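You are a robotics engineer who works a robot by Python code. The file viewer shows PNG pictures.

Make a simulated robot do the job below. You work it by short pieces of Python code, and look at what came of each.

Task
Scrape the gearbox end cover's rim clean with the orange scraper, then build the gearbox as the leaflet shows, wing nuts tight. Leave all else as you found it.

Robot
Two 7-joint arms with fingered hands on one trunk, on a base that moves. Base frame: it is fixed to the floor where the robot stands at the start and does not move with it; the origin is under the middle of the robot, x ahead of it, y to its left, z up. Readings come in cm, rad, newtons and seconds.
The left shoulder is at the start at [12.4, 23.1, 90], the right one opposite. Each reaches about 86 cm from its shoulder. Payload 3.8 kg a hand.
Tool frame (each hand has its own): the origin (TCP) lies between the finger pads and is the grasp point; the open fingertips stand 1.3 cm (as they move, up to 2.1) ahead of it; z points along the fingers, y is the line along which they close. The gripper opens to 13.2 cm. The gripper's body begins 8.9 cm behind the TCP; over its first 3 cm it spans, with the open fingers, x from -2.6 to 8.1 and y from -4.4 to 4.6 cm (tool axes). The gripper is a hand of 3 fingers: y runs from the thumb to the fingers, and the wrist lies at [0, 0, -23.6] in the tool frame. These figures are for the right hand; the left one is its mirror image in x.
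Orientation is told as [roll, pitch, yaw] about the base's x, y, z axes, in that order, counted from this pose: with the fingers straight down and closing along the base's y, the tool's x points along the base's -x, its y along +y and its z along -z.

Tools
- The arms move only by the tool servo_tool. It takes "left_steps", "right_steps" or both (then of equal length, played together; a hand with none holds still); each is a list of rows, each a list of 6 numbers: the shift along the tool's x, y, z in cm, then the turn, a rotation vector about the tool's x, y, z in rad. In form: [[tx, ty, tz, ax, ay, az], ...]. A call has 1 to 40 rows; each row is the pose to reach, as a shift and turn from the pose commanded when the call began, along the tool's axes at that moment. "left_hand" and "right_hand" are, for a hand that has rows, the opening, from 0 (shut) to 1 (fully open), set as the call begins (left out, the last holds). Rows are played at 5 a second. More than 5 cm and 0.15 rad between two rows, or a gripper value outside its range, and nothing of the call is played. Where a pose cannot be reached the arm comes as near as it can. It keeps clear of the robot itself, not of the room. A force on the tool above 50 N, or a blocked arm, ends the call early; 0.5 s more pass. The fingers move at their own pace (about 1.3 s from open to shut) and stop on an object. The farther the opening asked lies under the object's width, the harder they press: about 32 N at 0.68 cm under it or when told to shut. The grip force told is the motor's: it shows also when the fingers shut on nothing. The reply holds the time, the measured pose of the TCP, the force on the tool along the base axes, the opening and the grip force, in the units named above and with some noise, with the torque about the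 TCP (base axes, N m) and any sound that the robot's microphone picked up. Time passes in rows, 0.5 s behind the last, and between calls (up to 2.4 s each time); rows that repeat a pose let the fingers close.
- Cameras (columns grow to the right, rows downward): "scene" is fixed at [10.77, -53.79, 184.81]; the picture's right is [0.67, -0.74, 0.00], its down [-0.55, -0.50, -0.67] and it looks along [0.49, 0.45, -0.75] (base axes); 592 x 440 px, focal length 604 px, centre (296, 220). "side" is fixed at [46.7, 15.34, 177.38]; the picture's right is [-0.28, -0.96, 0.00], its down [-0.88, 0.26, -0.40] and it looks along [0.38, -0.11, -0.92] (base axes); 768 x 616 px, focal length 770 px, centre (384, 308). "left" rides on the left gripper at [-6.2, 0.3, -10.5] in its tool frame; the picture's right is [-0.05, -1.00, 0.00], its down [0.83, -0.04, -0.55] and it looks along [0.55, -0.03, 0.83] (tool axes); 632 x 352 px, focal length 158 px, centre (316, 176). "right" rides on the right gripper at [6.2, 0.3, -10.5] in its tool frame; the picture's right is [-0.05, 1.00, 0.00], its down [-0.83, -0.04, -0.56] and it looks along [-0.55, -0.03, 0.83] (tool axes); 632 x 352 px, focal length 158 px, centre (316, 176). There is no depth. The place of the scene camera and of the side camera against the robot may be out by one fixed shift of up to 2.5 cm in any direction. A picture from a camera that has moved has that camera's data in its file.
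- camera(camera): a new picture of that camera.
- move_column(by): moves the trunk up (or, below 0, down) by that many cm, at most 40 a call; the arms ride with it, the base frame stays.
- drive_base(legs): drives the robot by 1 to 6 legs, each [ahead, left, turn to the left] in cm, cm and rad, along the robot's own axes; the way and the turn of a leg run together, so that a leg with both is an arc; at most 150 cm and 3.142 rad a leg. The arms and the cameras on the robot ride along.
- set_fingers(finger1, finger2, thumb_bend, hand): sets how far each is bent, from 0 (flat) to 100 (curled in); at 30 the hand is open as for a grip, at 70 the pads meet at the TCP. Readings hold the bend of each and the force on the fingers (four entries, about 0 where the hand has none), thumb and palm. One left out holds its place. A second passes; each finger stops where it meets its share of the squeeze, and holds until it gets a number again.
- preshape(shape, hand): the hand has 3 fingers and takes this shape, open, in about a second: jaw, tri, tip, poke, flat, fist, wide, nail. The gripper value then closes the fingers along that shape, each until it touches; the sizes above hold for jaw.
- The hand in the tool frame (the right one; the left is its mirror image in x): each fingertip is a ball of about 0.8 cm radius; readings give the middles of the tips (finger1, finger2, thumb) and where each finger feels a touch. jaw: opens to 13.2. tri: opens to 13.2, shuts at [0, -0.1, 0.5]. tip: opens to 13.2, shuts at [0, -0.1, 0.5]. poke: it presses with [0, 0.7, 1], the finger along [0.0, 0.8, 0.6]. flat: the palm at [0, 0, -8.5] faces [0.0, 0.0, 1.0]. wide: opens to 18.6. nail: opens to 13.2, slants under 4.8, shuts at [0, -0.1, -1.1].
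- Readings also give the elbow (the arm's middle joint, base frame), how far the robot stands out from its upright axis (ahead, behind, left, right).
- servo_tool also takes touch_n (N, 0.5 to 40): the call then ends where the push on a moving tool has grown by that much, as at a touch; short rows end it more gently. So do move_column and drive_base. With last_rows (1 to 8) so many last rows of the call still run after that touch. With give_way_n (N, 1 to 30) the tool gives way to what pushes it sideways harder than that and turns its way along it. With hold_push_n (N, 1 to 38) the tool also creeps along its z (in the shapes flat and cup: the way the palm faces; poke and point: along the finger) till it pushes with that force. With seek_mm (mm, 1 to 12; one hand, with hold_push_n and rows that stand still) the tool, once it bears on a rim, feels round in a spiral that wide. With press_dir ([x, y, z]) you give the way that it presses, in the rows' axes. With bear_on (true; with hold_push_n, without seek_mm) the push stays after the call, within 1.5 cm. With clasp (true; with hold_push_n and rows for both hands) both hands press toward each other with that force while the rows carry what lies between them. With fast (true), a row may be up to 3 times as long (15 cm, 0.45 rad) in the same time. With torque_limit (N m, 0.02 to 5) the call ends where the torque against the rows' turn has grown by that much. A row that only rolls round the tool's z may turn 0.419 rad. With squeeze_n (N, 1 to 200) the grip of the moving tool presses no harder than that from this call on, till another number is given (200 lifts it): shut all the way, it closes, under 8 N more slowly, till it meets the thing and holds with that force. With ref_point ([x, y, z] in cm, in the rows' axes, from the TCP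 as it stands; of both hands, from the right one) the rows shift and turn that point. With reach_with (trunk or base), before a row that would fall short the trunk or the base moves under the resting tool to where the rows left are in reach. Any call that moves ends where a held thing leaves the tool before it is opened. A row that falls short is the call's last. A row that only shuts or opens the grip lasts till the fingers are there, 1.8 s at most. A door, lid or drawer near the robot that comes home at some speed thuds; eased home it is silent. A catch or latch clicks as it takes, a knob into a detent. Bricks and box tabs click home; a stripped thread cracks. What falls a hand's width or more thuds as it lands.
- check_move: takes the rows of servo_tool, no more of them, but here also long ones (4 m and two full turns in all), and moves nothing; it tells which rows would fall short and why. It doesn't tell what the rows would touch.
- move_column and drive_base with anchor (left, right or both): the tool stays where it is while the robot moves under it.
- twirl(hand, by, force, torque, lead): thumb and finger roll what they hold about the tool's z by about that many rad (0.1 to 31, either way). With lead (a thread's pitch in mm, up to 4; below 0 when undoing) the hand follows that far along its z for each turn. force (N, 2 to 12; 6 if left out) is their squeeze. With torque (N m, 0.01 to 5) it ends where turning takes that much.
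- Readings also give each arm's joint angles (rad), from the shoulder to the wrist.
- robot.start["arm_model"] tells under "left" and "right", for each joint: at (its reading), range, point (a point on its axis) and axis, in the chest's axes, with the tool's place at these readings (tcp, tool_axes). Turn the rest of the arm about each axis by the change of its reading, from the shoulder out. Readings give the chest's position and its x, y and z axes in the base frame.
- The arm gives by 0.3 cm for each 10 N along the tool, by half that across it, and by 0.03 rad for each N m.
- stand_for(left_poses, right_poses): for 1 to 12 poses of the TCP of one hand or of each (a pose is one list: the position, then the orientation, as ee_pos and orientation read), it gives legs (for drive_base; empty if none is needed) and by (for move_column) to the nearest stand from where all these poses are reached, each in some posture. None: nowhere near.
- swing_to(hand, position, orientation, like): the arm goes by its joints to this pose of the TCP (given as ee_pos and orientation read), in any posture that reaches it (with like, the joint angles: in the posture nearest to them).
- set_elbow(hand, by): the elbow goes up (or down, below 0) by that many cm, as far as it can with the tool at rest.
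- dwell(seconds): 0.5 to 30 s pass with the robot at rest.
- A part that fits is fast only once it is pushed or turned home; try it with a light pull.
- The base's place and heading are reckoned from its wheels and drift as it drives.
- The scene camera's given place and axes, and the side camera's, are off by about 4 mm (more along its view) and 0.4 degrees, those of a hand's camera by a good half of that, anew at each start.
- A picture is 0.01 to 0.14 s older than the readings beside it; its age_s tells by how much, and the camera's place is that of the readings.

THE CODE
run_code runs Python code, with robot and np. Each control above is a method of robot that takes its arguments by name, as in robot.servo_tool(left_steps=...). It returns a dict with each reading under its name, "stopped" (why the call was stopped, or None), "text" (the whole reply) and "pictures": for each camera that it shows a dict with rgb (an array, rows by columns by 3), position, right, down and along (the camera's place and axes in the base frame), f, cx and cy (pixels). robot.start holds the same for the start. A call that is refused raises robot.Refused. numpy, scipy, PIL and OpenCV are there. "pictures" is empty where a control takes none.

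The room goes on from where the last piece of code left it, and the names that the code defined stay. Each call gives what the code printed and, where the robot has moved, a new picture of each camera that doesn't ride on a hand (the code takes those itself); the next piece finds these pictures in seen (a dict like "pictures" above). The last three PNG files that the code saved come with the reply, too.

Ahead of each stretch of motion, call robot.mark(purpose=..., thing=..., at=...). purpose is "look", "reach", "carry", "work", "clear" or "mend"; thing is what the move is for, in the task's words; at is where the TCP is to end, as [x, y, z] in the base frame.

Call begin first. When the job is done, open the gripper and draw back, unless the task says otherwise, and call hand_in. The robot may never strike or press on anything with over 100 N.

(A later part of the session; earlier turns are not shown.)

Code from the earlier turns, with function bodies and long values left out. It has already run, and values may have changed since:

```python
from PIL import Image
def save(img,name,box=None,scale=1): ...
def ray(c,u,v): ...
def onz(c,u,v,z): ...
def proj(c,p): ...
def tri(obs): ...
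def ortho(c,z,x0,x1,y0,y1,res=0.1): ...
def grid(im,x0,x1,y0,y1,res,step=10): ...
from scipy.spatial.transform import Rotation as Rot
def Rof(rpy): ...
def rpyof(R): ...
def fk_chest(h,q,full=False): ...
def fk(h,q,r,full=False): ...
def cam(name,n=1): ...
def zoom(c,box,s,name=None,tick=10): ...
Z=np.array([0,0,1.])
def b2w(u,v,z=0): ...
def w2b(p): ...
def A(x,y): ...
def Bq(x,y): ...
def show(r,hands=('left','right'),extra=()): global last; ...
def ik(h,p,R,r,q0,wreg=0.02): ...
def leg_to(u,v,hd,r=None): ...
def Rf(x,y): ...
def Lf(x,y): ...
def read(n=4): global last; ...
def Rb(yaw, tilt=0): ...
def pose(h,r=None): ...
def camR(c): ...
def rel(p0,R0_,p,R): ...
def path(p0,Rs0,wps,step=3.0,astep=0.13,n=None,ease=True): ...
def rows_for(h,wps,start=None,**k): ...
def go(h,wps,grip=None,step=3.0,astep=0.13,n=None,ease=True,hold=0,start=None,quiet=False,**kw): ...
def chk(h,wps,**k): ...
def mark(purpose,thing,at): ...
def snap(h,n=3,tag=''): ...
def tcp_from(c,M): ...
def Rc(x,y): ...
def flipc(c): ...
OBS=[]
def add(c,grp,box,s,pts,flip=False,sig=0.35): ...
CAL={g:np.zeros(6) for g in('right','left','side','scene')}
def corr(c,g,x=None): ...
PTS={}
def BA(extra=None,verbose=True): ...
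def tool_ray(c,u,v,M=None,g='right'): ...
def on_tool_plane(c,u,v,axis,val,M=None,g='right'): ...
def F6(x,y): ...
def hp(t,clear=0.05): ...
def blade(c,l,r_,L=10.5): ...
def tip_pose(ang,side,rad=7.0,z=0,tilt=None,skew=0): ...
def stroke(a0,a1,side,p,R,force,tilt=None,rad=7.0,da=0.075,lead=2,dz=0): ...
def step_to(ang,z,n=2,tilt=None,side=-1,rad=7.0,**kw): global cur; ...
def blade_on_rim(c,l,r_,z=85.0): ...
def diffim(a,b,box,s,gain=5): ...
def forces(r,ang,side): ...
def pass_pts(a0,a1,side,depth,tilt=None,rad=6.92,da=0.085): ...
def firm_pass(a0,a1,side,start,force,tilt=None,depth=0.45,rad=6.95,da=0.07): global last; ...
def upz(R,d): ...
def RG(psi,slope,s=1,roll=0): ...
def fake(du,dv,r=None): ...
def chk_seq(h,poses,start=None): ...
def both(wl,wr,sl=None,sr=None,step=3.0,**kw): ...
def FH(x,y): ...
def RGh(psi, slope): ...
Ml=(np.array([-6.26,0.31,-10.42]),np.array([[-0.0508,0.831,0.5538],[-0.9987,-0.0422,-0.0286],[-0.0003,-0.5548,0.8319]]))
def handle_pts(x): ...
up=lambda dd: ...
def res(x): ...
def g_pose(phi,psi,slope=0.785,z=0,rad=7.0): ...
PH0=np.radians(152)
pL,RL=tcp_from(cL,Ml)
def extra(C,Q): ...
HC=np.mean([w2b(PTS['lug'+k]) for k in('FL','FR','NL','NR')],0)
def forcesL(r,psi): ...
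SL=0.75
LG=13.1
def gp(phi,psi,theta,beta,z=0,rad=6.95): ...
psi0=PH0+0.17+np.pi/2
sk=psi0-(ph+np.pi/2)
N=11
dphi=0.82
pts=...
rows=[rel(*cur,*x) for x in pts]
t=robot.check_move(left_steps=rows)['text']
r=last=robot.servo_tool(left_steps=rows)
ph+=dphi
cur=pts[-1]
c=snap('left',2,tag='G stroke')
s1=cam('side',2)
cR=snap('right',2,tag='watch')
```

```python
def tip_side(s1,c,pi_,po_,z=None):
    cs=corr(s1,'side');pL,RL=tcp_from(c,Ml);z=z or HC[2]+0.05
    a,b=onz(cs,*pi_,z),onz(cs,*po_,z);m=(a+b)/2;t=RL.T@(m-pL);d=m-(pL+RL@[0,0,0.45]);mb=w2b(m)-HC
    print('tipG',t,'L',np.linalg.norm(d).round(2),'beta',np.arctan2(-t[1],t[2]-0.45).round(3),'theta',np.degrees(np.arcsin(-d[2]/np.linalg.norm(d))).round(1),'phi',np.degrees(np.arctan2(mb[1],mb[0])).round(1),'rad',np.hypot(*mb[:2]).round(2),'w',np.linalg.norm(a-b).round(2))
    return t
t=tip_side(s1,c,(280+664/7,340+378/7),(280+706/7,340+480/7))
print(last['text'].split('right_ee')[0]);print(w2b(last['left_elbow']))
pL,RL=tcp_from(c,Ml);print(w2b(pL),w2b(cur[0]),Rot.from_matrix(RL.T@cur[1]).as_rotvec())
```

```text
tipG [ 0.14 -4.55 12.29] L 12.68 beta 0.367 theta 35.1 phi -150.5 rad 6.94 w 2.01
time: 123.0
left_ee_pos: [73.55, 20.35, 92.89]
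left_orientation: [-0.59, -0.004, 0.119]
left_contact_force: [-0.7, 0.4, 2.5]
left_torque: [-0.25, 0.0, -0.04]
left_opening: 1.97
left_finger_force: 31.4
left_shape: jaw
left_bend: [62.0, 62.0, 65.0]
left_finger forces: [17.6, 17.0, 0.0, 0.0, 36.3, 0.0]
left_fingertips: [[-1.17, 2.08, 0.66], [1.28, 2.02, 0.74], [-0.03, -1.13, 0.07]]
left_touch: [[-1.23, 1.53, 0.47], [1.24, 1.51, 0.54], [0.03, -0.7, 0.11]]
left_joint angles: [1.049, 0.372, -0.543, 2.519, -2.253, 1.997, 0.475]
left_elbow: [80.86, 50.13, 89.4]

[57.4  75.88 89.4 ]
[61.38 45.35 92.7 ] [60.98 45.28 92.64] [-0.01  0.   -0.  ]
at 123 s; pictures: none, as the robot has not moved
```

```python
LG=12.7
def gp(phi,psi,theta,beta,z=0,rad=7.05):
    tg=np.array([0.1,0.3-LG*np.sin(beta),0.45+LG*np.cos(beta)])
    R_=RG(psi,theta+beta,1);tip=b2w(HC[0]+rad*np.cos(phi),HC[1]+rad*np.sin(phi),HC[2]+z)
    return tip-R_@tg,R_
ph=np.radians(209.5);ps=ph+np.pi/2-0.04
N=8
pts=[gp(ph-0.55*t,ps-0.55*t,0.61-0.03*t,0.39+0.11*t) for t in np.arange(1,N+1)/N]
rows=[rel(*cur,*x) for x in pts];print(np.array(rows[:2]))
t=robot.check_move(left_steps=rows)['text'];print(t)
mark('work','end cover rim',pts[-1][0])
r=last=robot.servo_tool(left_steps=rows);ph-=0.55;ps-=0.55;forcesL(r,ps);cur=pts[-1];print(w2b(r['left_elbow']))
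c=snap('left',2,tag='G seat2');zoom(c,(230,60,390,260),4,'a.png')
s1=cam('side',2);zoom(s1,(280,340,420,440),7,'c.png')
```

```text
[[-1.09  0.04 -0.16 -0.02  0.04  0.07]
 [-1.84  0.4  -0.35 -0.03  0.08  0.13]]
every row is in reach
left fingertips at the last pose, as now bent (base frame): [[81.5, 23.8, 91.0], [79.4, 24.8, 91.0], [79.4, 22.0, 93.1]]
t 125.1 Fn 5.1 Ffwd 0.5 Fleft 0.3 Tpitch -0.627 None [[-1.17, 2.08, 0.66], [1.28, 2.02, 0.74], [-0.03, -1.13, 0.07]] [19.4, 19.5, 0.0, 0.0, 42.8, 0.1] [[-1.21, 1.61, 0.5], [1.09, 1.58, 0.47], [0.01, -0.81, 0.13]] [] [ 1.17  0.75 -0.5   2.2  -1.68  1.66 -0.22]
[59.57 86.03 97.24]
at 125 s; pictures: scene, side, a.png, c.png
```

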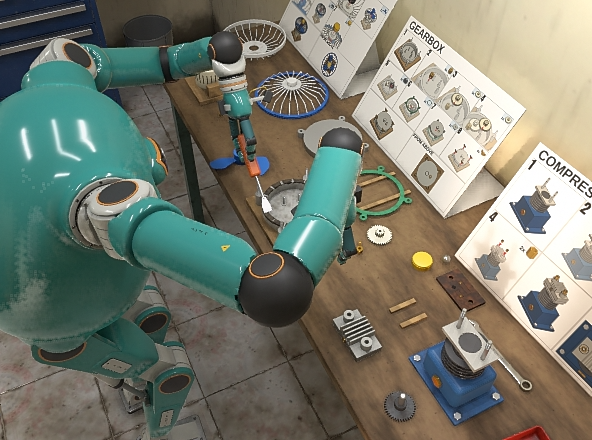

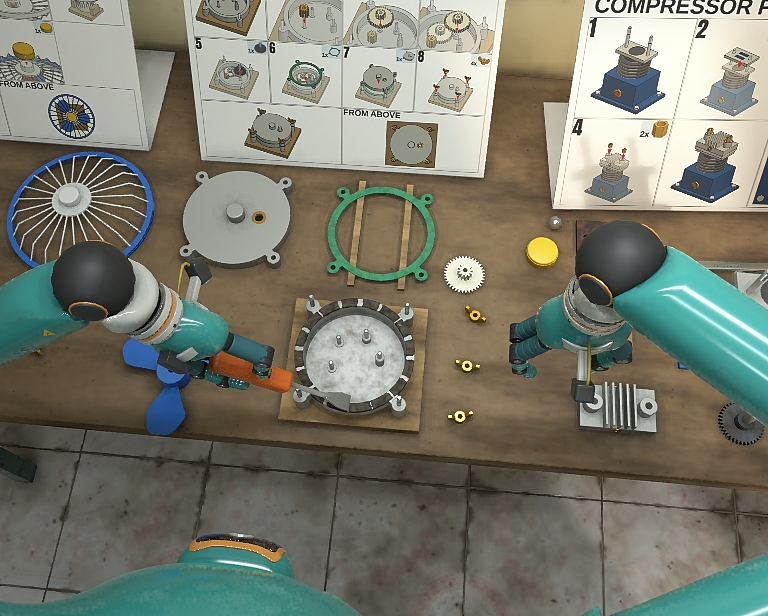

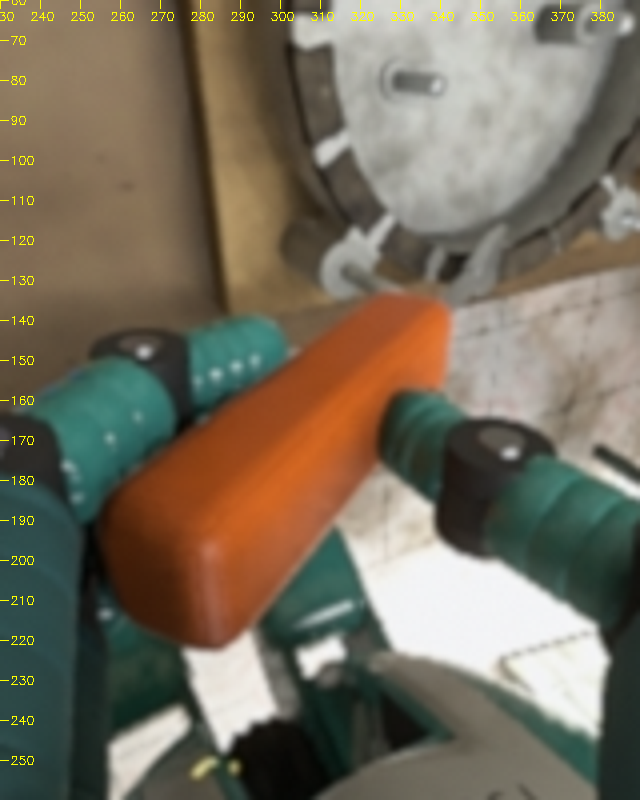

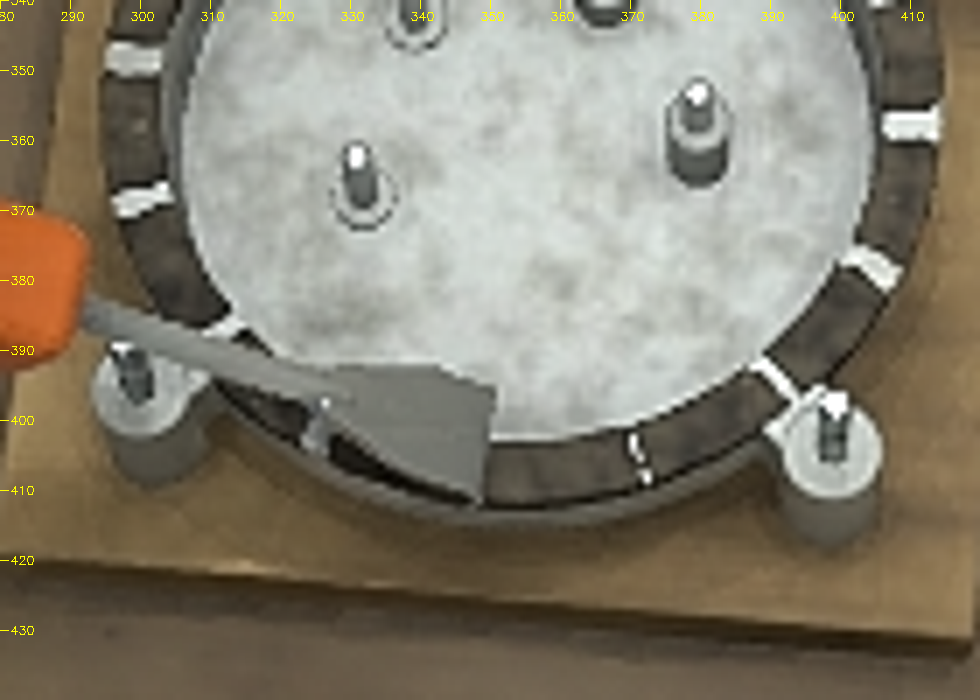

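```python
pts=[]
for k in range(6):
    for f in (0.3,0.7,1.0,0.7,0.3,0.0):
        pts.append(gp(ph+0.47*f,ps+0.13*min(1,(len(pts)+1)/3),0.58,0.50,rad=7.05+0.3*min(1,(len(pts)+1)/3)))
rows=[rel(*cur,*x) for x in pts]
mark('work','end cover rim',pts[-1][0])
r=last=robot.servo_tool(left_steps=rows);ps+=0.13;forcesL(r,ps);cur=pts[-1];print(w2b(r['left_elbow']))
c=snap('left',2,tag='G scrub');zoom(c,(230,60,390,260),4,'a.png')
s1=cam('side',2);zoom(s1,(280,340,420,440),7,'c.png')
```

```text
t 132.7 Fn 7.2 Ffwd 0.4 Fleft -0.9 Tpitch -0.800 None [[-1.17, 2.08, 0.66], [1.28, 2.02, 0.74], [0.0, -1.35, 0.09]] [20.9, 18.2, 0.1, 0.0, 44.8, 0.1] [[-1.1, 1.59, 0.37], [1.17, 1.58, 0.41], [-0.04, -0.75, 0.29]] [] [ 1.15  0.77 -0.52  2.31 -1.75  1.64 -0.02]
[59.22 86.58 97.49]
at 133 s; pictures: scene, side, a.png, c.png
```

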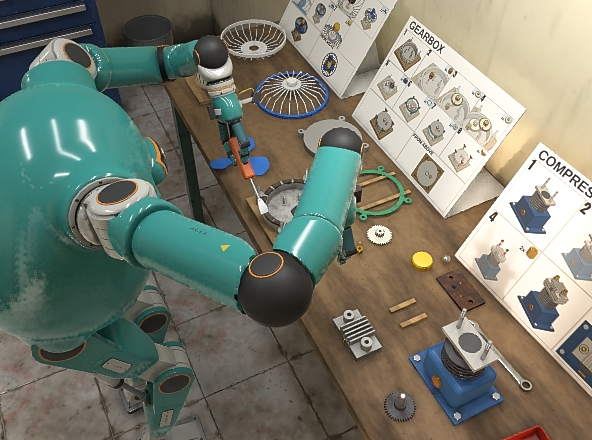

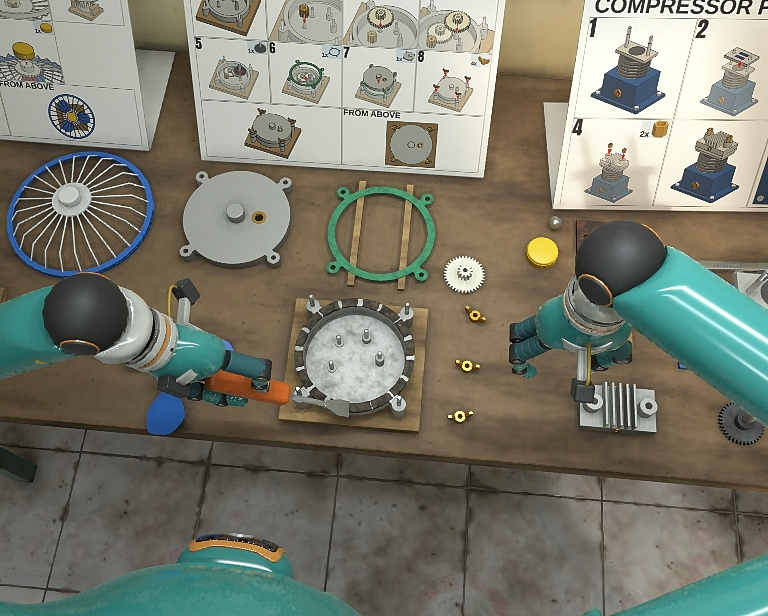

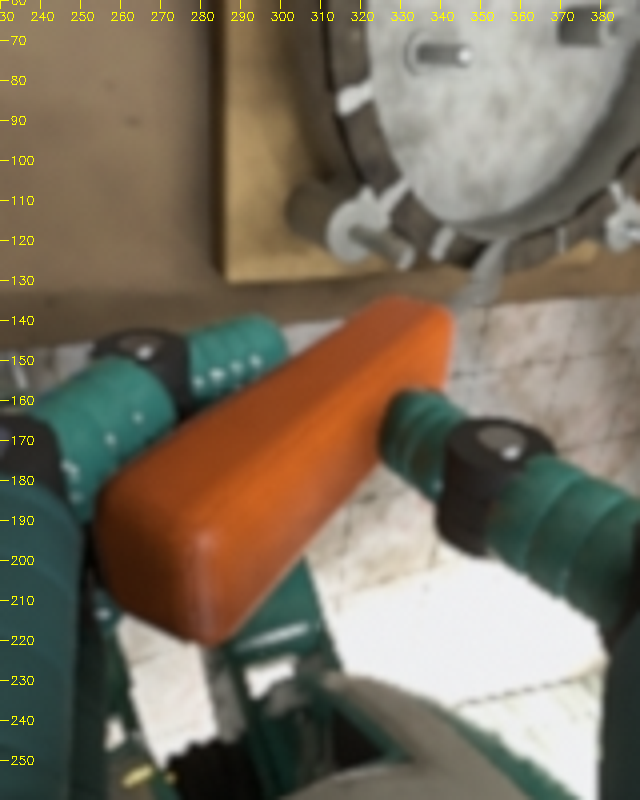

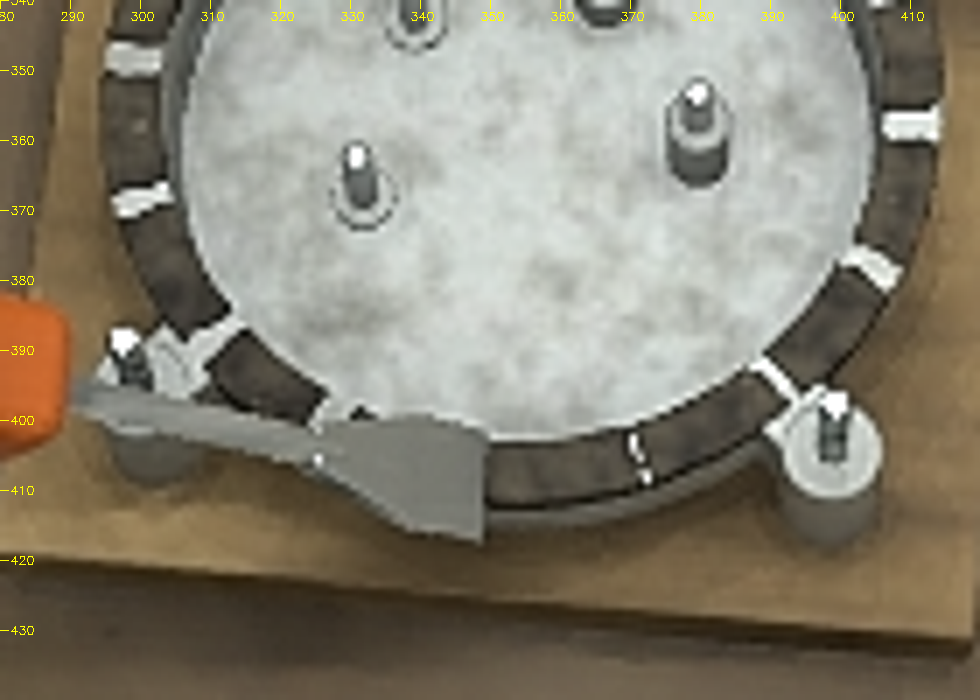

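```python
mark('work','end cover rim',gp(ph+0.15,ps,0.58,0.5,rad=7.2)[0])
for k in range(3):
    ph+=0.045
    nx=gp(ph,ps,0.58,0.50,rad=7.35-0.05*(k+1))
    r=last=robot.servo_tool(left_steps=[rel(*cur,*x) for x in path(*cur,[nx],n=2,ease=False)]);cur=nx;forcesL(r,ps)
s1=cam('side',2);zoom(s1,(280,340,420,440),7,'c.png')
cR=snap('right',4,tag='watch');zoom(flipc(cR),(60,220,200,300),9,'b.png')
s2=cam('scene',4);zoom(s2,(245,185,295,235),14,'a.png')
```

```text
t 133.3 Fn 9.0 Ffwd -2.6 Fleft -0.5 Tpitch -0.749 None [[-1.17, 2.08, 0.66], [1.28, 2.02, 0.74], [-0.03, -1.22, 0.06]] [20.8, 18.6, 0.0, 0.0, 43.9, 0.0] [[-1.19, 1.63, 0.41], [1.18, 1.65, 0.33], [0.0, -0.83, 0.33]] [] [ 1.16  0.76 -0.52  2.31 -1.75  1.65 -0.02]
t 133.9 Fn 8.6 Ffwd -1.8 Fleft 0.1 Tpitch -0.778 None [[-1.17, 2.08, 0.66], [1.28, 2.02, 0.74], [-0.01, -1.27, 0.04]] [21.3, 18.3, 0.1, 0.2, 44.7, 0.0] [[-1.12, 1.6, 0.41], [1.22, 1.57, 0.38], [0.06, -0.82, 0.28]] [] [ 1.16  0.76 -0.53  2.3  -1.75  1.65 -0.01]
t 134.6 Fn 8.4 Ffwd -2.5 Fleft -0.1 Tpitch -0.655 None [[-1.17, 2.08, 0.66], [1.28, 2.02, 0.74], [-0.01, -1.27, 0.04]] [20.4, 18.7, 0.1, 0.0, 43.4, 0.0] [[-1.14, 1.61, 0.41], [1.2, 1.56, 0.37], [-0.04, -0.76, 0.29]] [] [ 1.17  0.75 -0.54  2.29 -1.76  1.65 -0.01]
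at 135 s; pictures: scene, side, c.png, b.png, a.png
```

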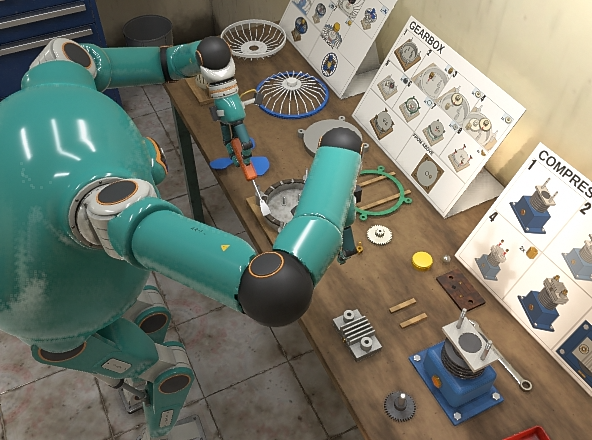

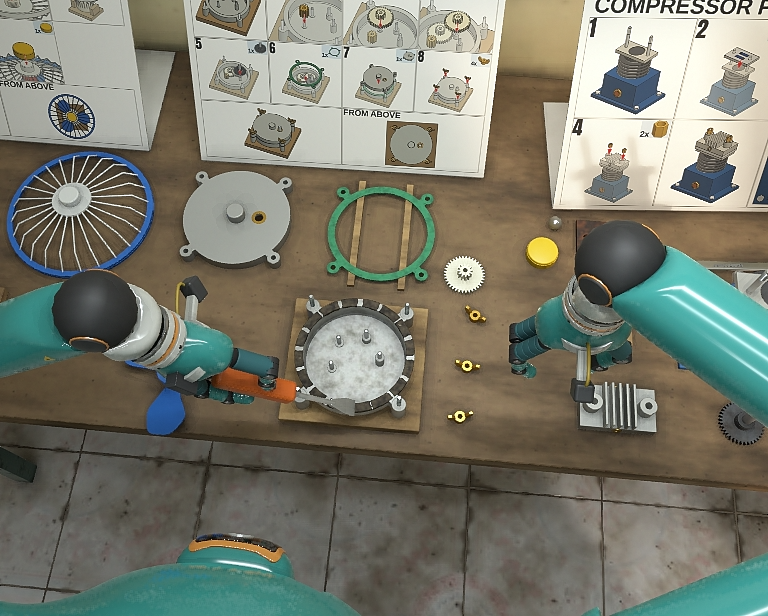

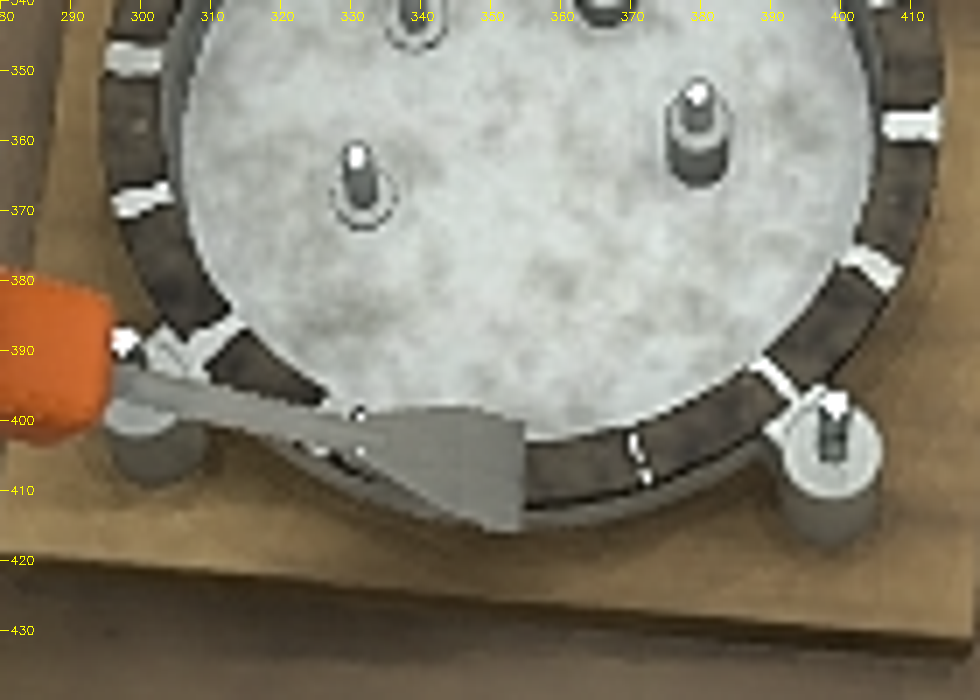

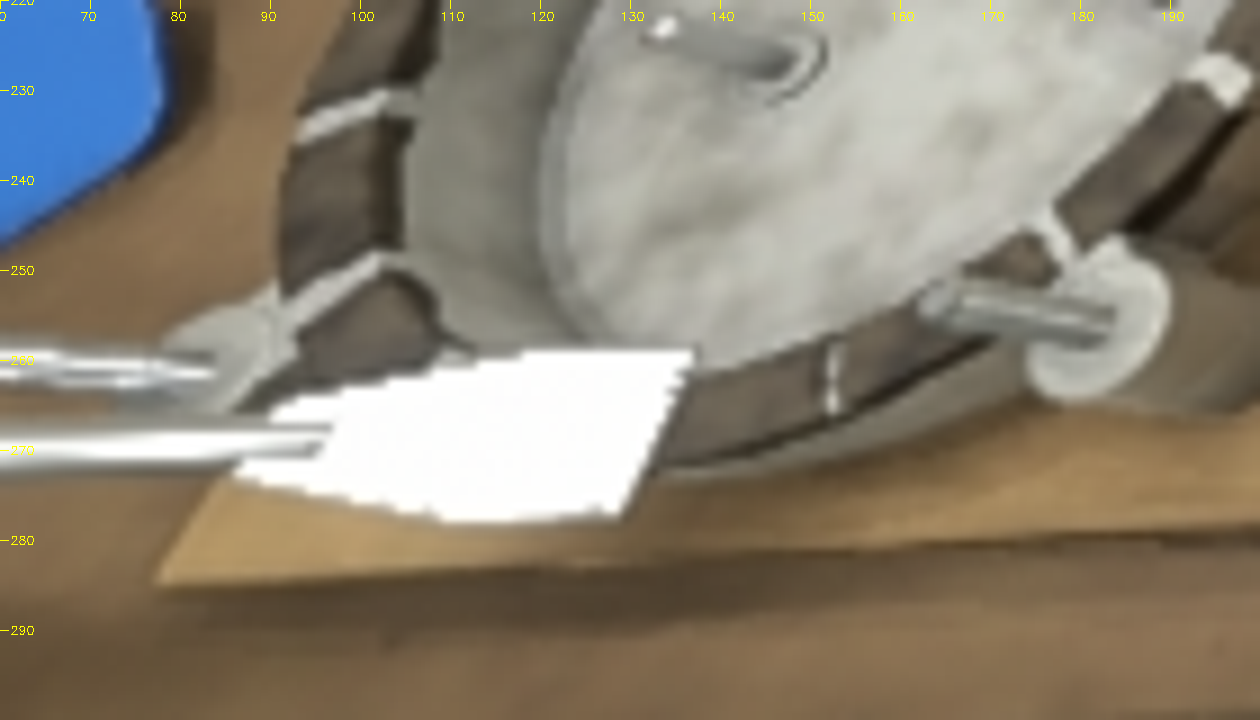

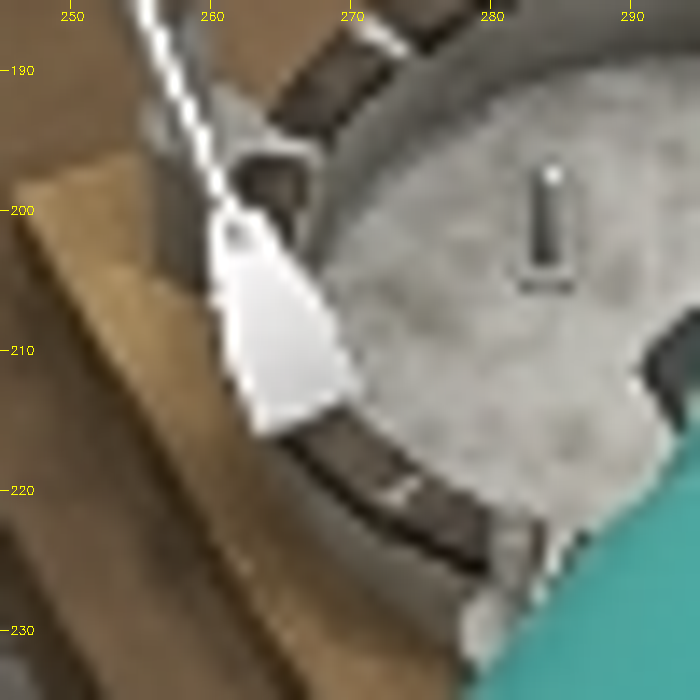

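```python
ph0=ph-0.135
pts=[gp(ph-0.135*t,ps+0.08*t,0.58-0.23*t,0.50,rad=7.2) for t in (0.25,0.6,1.0)]
ps+=0.08
for k in range(3):
    for f in (0.25,0.5,0.75,1.0,0.7,0.3,0.0):
        pts.append(gp(ph0+0.47*f,ps,0.35,0.50,rad=7.2))
rows=[rel(*cur,*x) for x in pts]
t=robot.check_move(left_steps=rows)['text'];print(t);assert 'short' not in t
mark('work','end cover rim',pts[-1][0])
r=last=robot.servo_tool(left_steps=rows);ph=ph0;forcesL(r,ps);cur=pts[-1];print(w2b(r['left_elbow']))
c=snap('left',2,tag='G scrub flat');zoom(c,(230,60,390,260),4,'a.png')
s1=cam('side',2);zoom(s1,(280,340,420,440),7,'c.png')
```

```text
every row is in reach
left fingertips at the last pose, as now bent (base frame): [[79.4, 25.9, 88.1], [77.0, 26.5, 88.1], [77.7, 24.2, 90.8]]
t 139.9 Fn 5.2 Ffwd 1.7 Fleft -0.1 Tpitch -0.648 None [[-1.17, 2.08, 0.66], [1.28, 2.02, 0.74], [-0.01, -1.27, 0.04]] [18.8, 18.8, 0.0, 0.1, 41.5, 0.0] [[-1.06, 1.49, 0.36], [1.06, 1.61, 0.4], [0.03, -0.79, 0.28]] [] [ 0.83  0.84 -0.39  2.41 -1.83  1.4  -0.14]
[51.49 90.94 92.93]
at 140 s; pictures: scene, side, a.png, c.png
```

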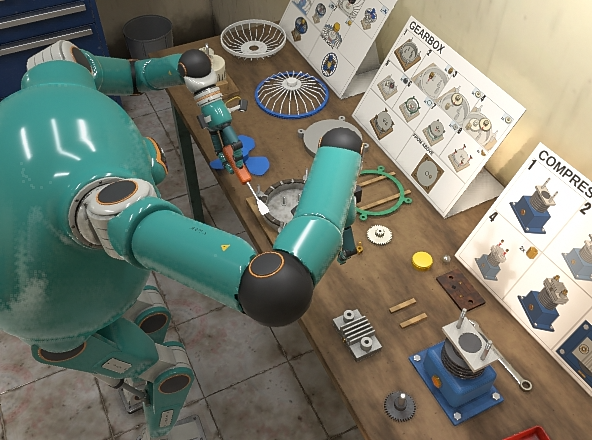

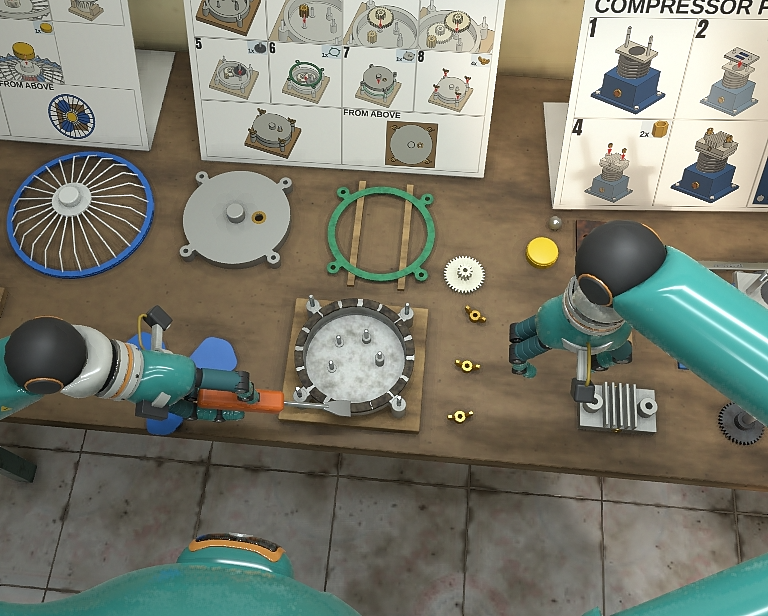

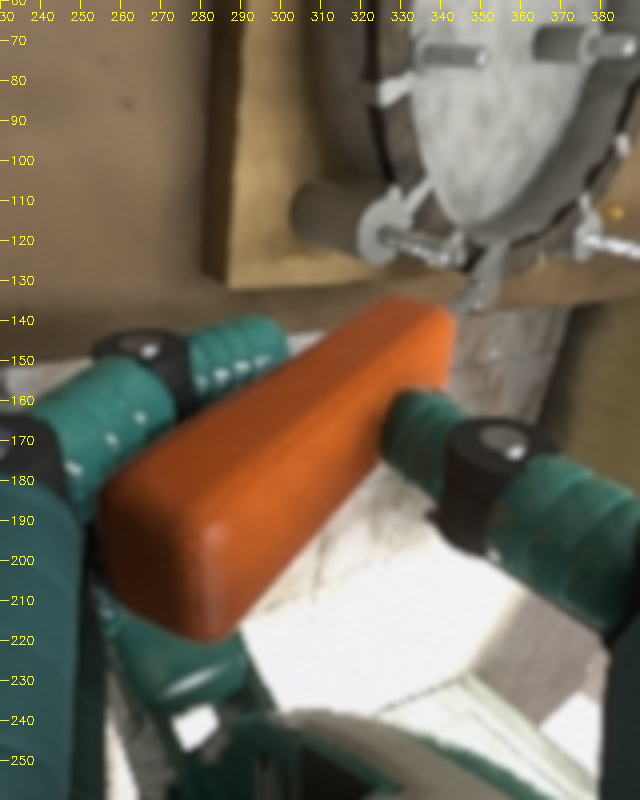

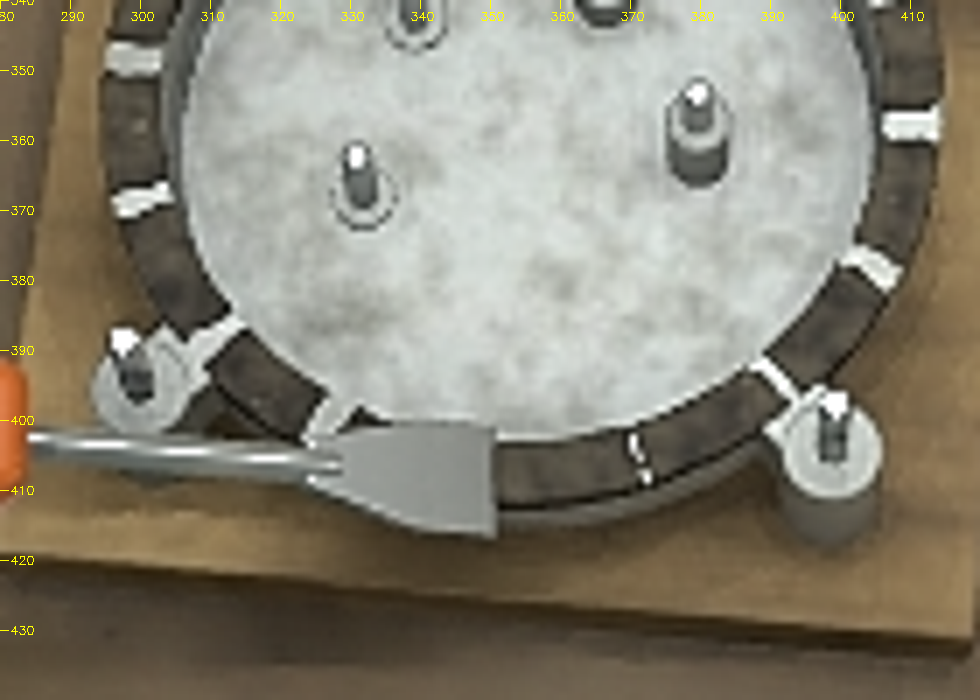

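```python
cR=snap('right',5,tag='watch');s1=cam('side',5);s2=cam('scene',5)
zoom(flipc(cR),(90,245,150,290),18,'b.png',5);zoom(s2,(250,195,280,225),28,'a.png',5);zoom(s1,(315,390,365,425),20,'c.png',5)
```

```text
at 140 s; pictures: b.png, a.png, c.png
```

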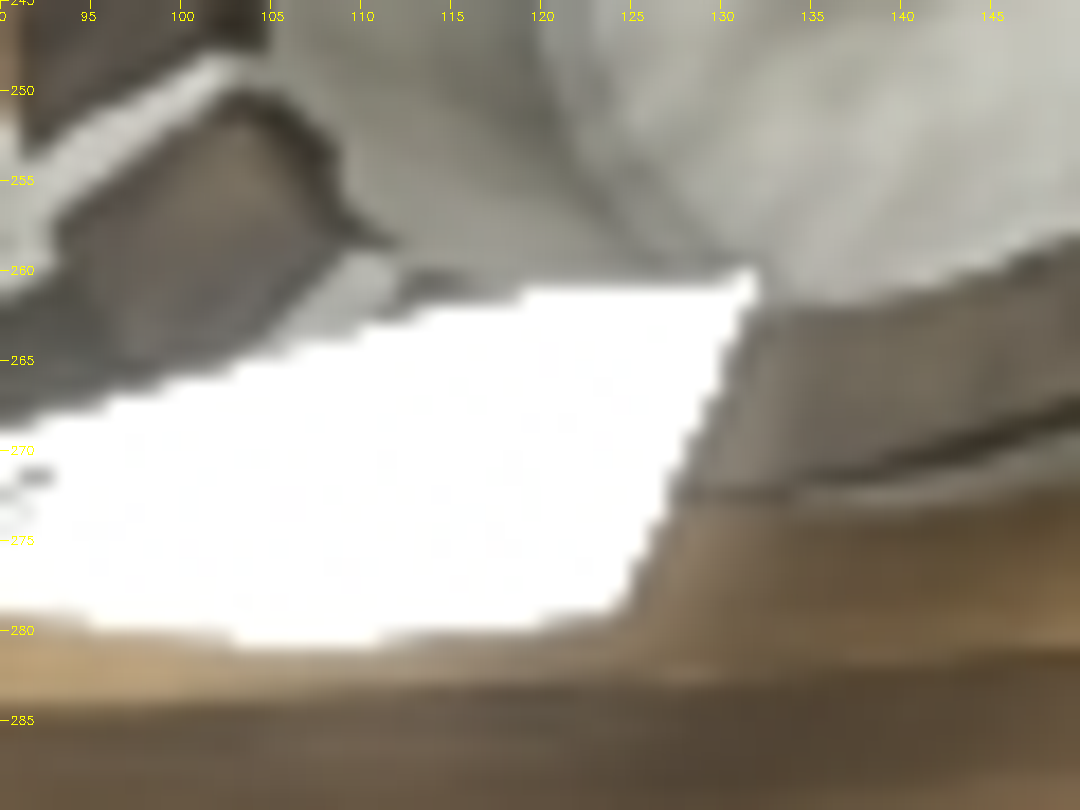

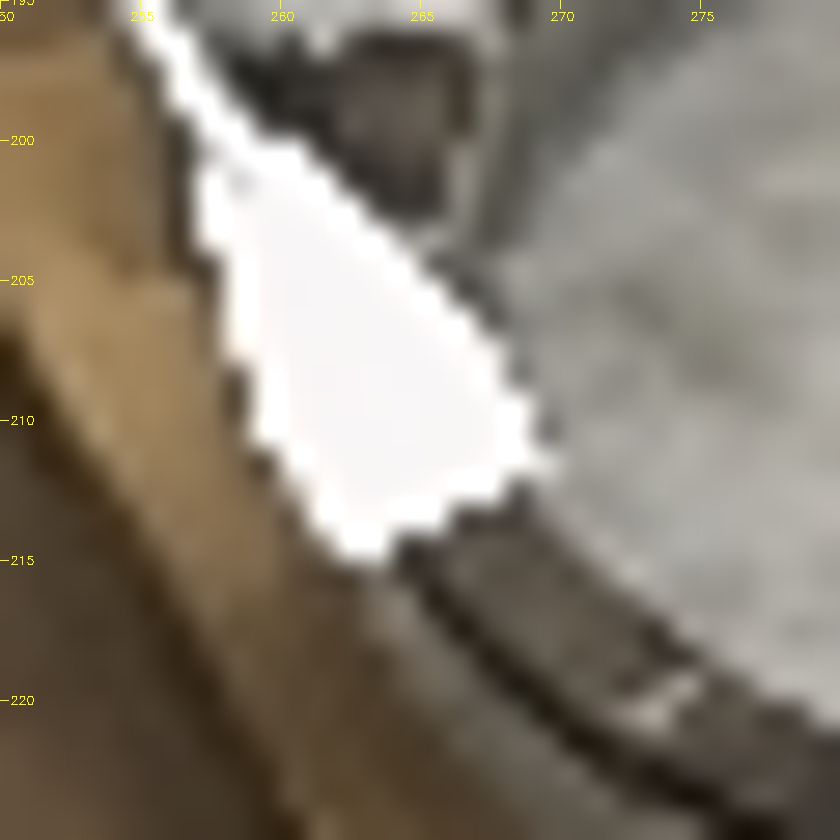

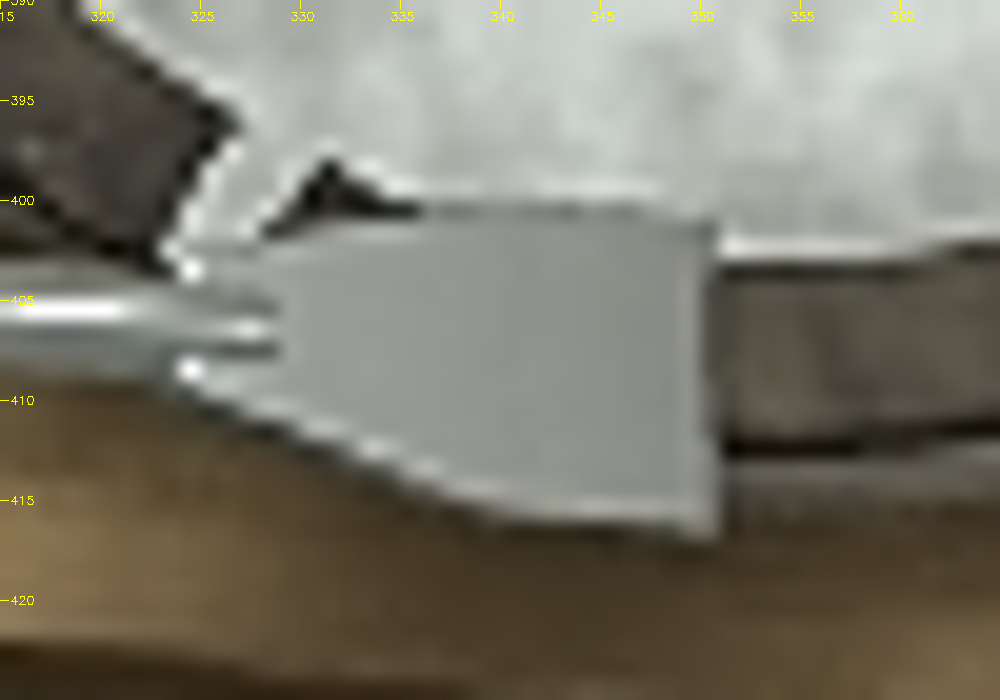

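```python
import inspect
cR=cam('right',4);cL=cam('left',4);s1=cam('side',4);s2=cam('scene',4)
Image.fromarray(s1['rgb']).resize((1536,1232),Image.BICUBIC).save('a.png')
Image.fromarray(s2['rgb']).resize((1480,1100),Image.BICUBIC).save('b.png')
f=flipc(cR)
zoom(f,(60,170,260,340),7,'c.png')
for nm,pts in (('inner',[(132,260.3),(350.7,401.2),(269.6,211.6)]),('outer',[(124.6,279),(350.6,416.8),(262.7,215)])):
    p,e=tri([(corr(cR,'right'),632-pts[0][0],352-pts[0][1]),(corr(s1,'side'),*pts[1]),(corr(s2,'scene'),*pts[2])])
    print(nm,w2b(p),e)
```

```text
inner [65.92 39.23 85.17] [array([0.7, 0.2]), array([-0.1,  0.1]), array([0.1, 0.4])]
outer [64.02 39.03 85.12] [array([0.6, 0.7]), array([ 0.2, -0.4]), array([-0.4,  0.5])]
at 140 s; pictures: a.png, b.png, c.png
```

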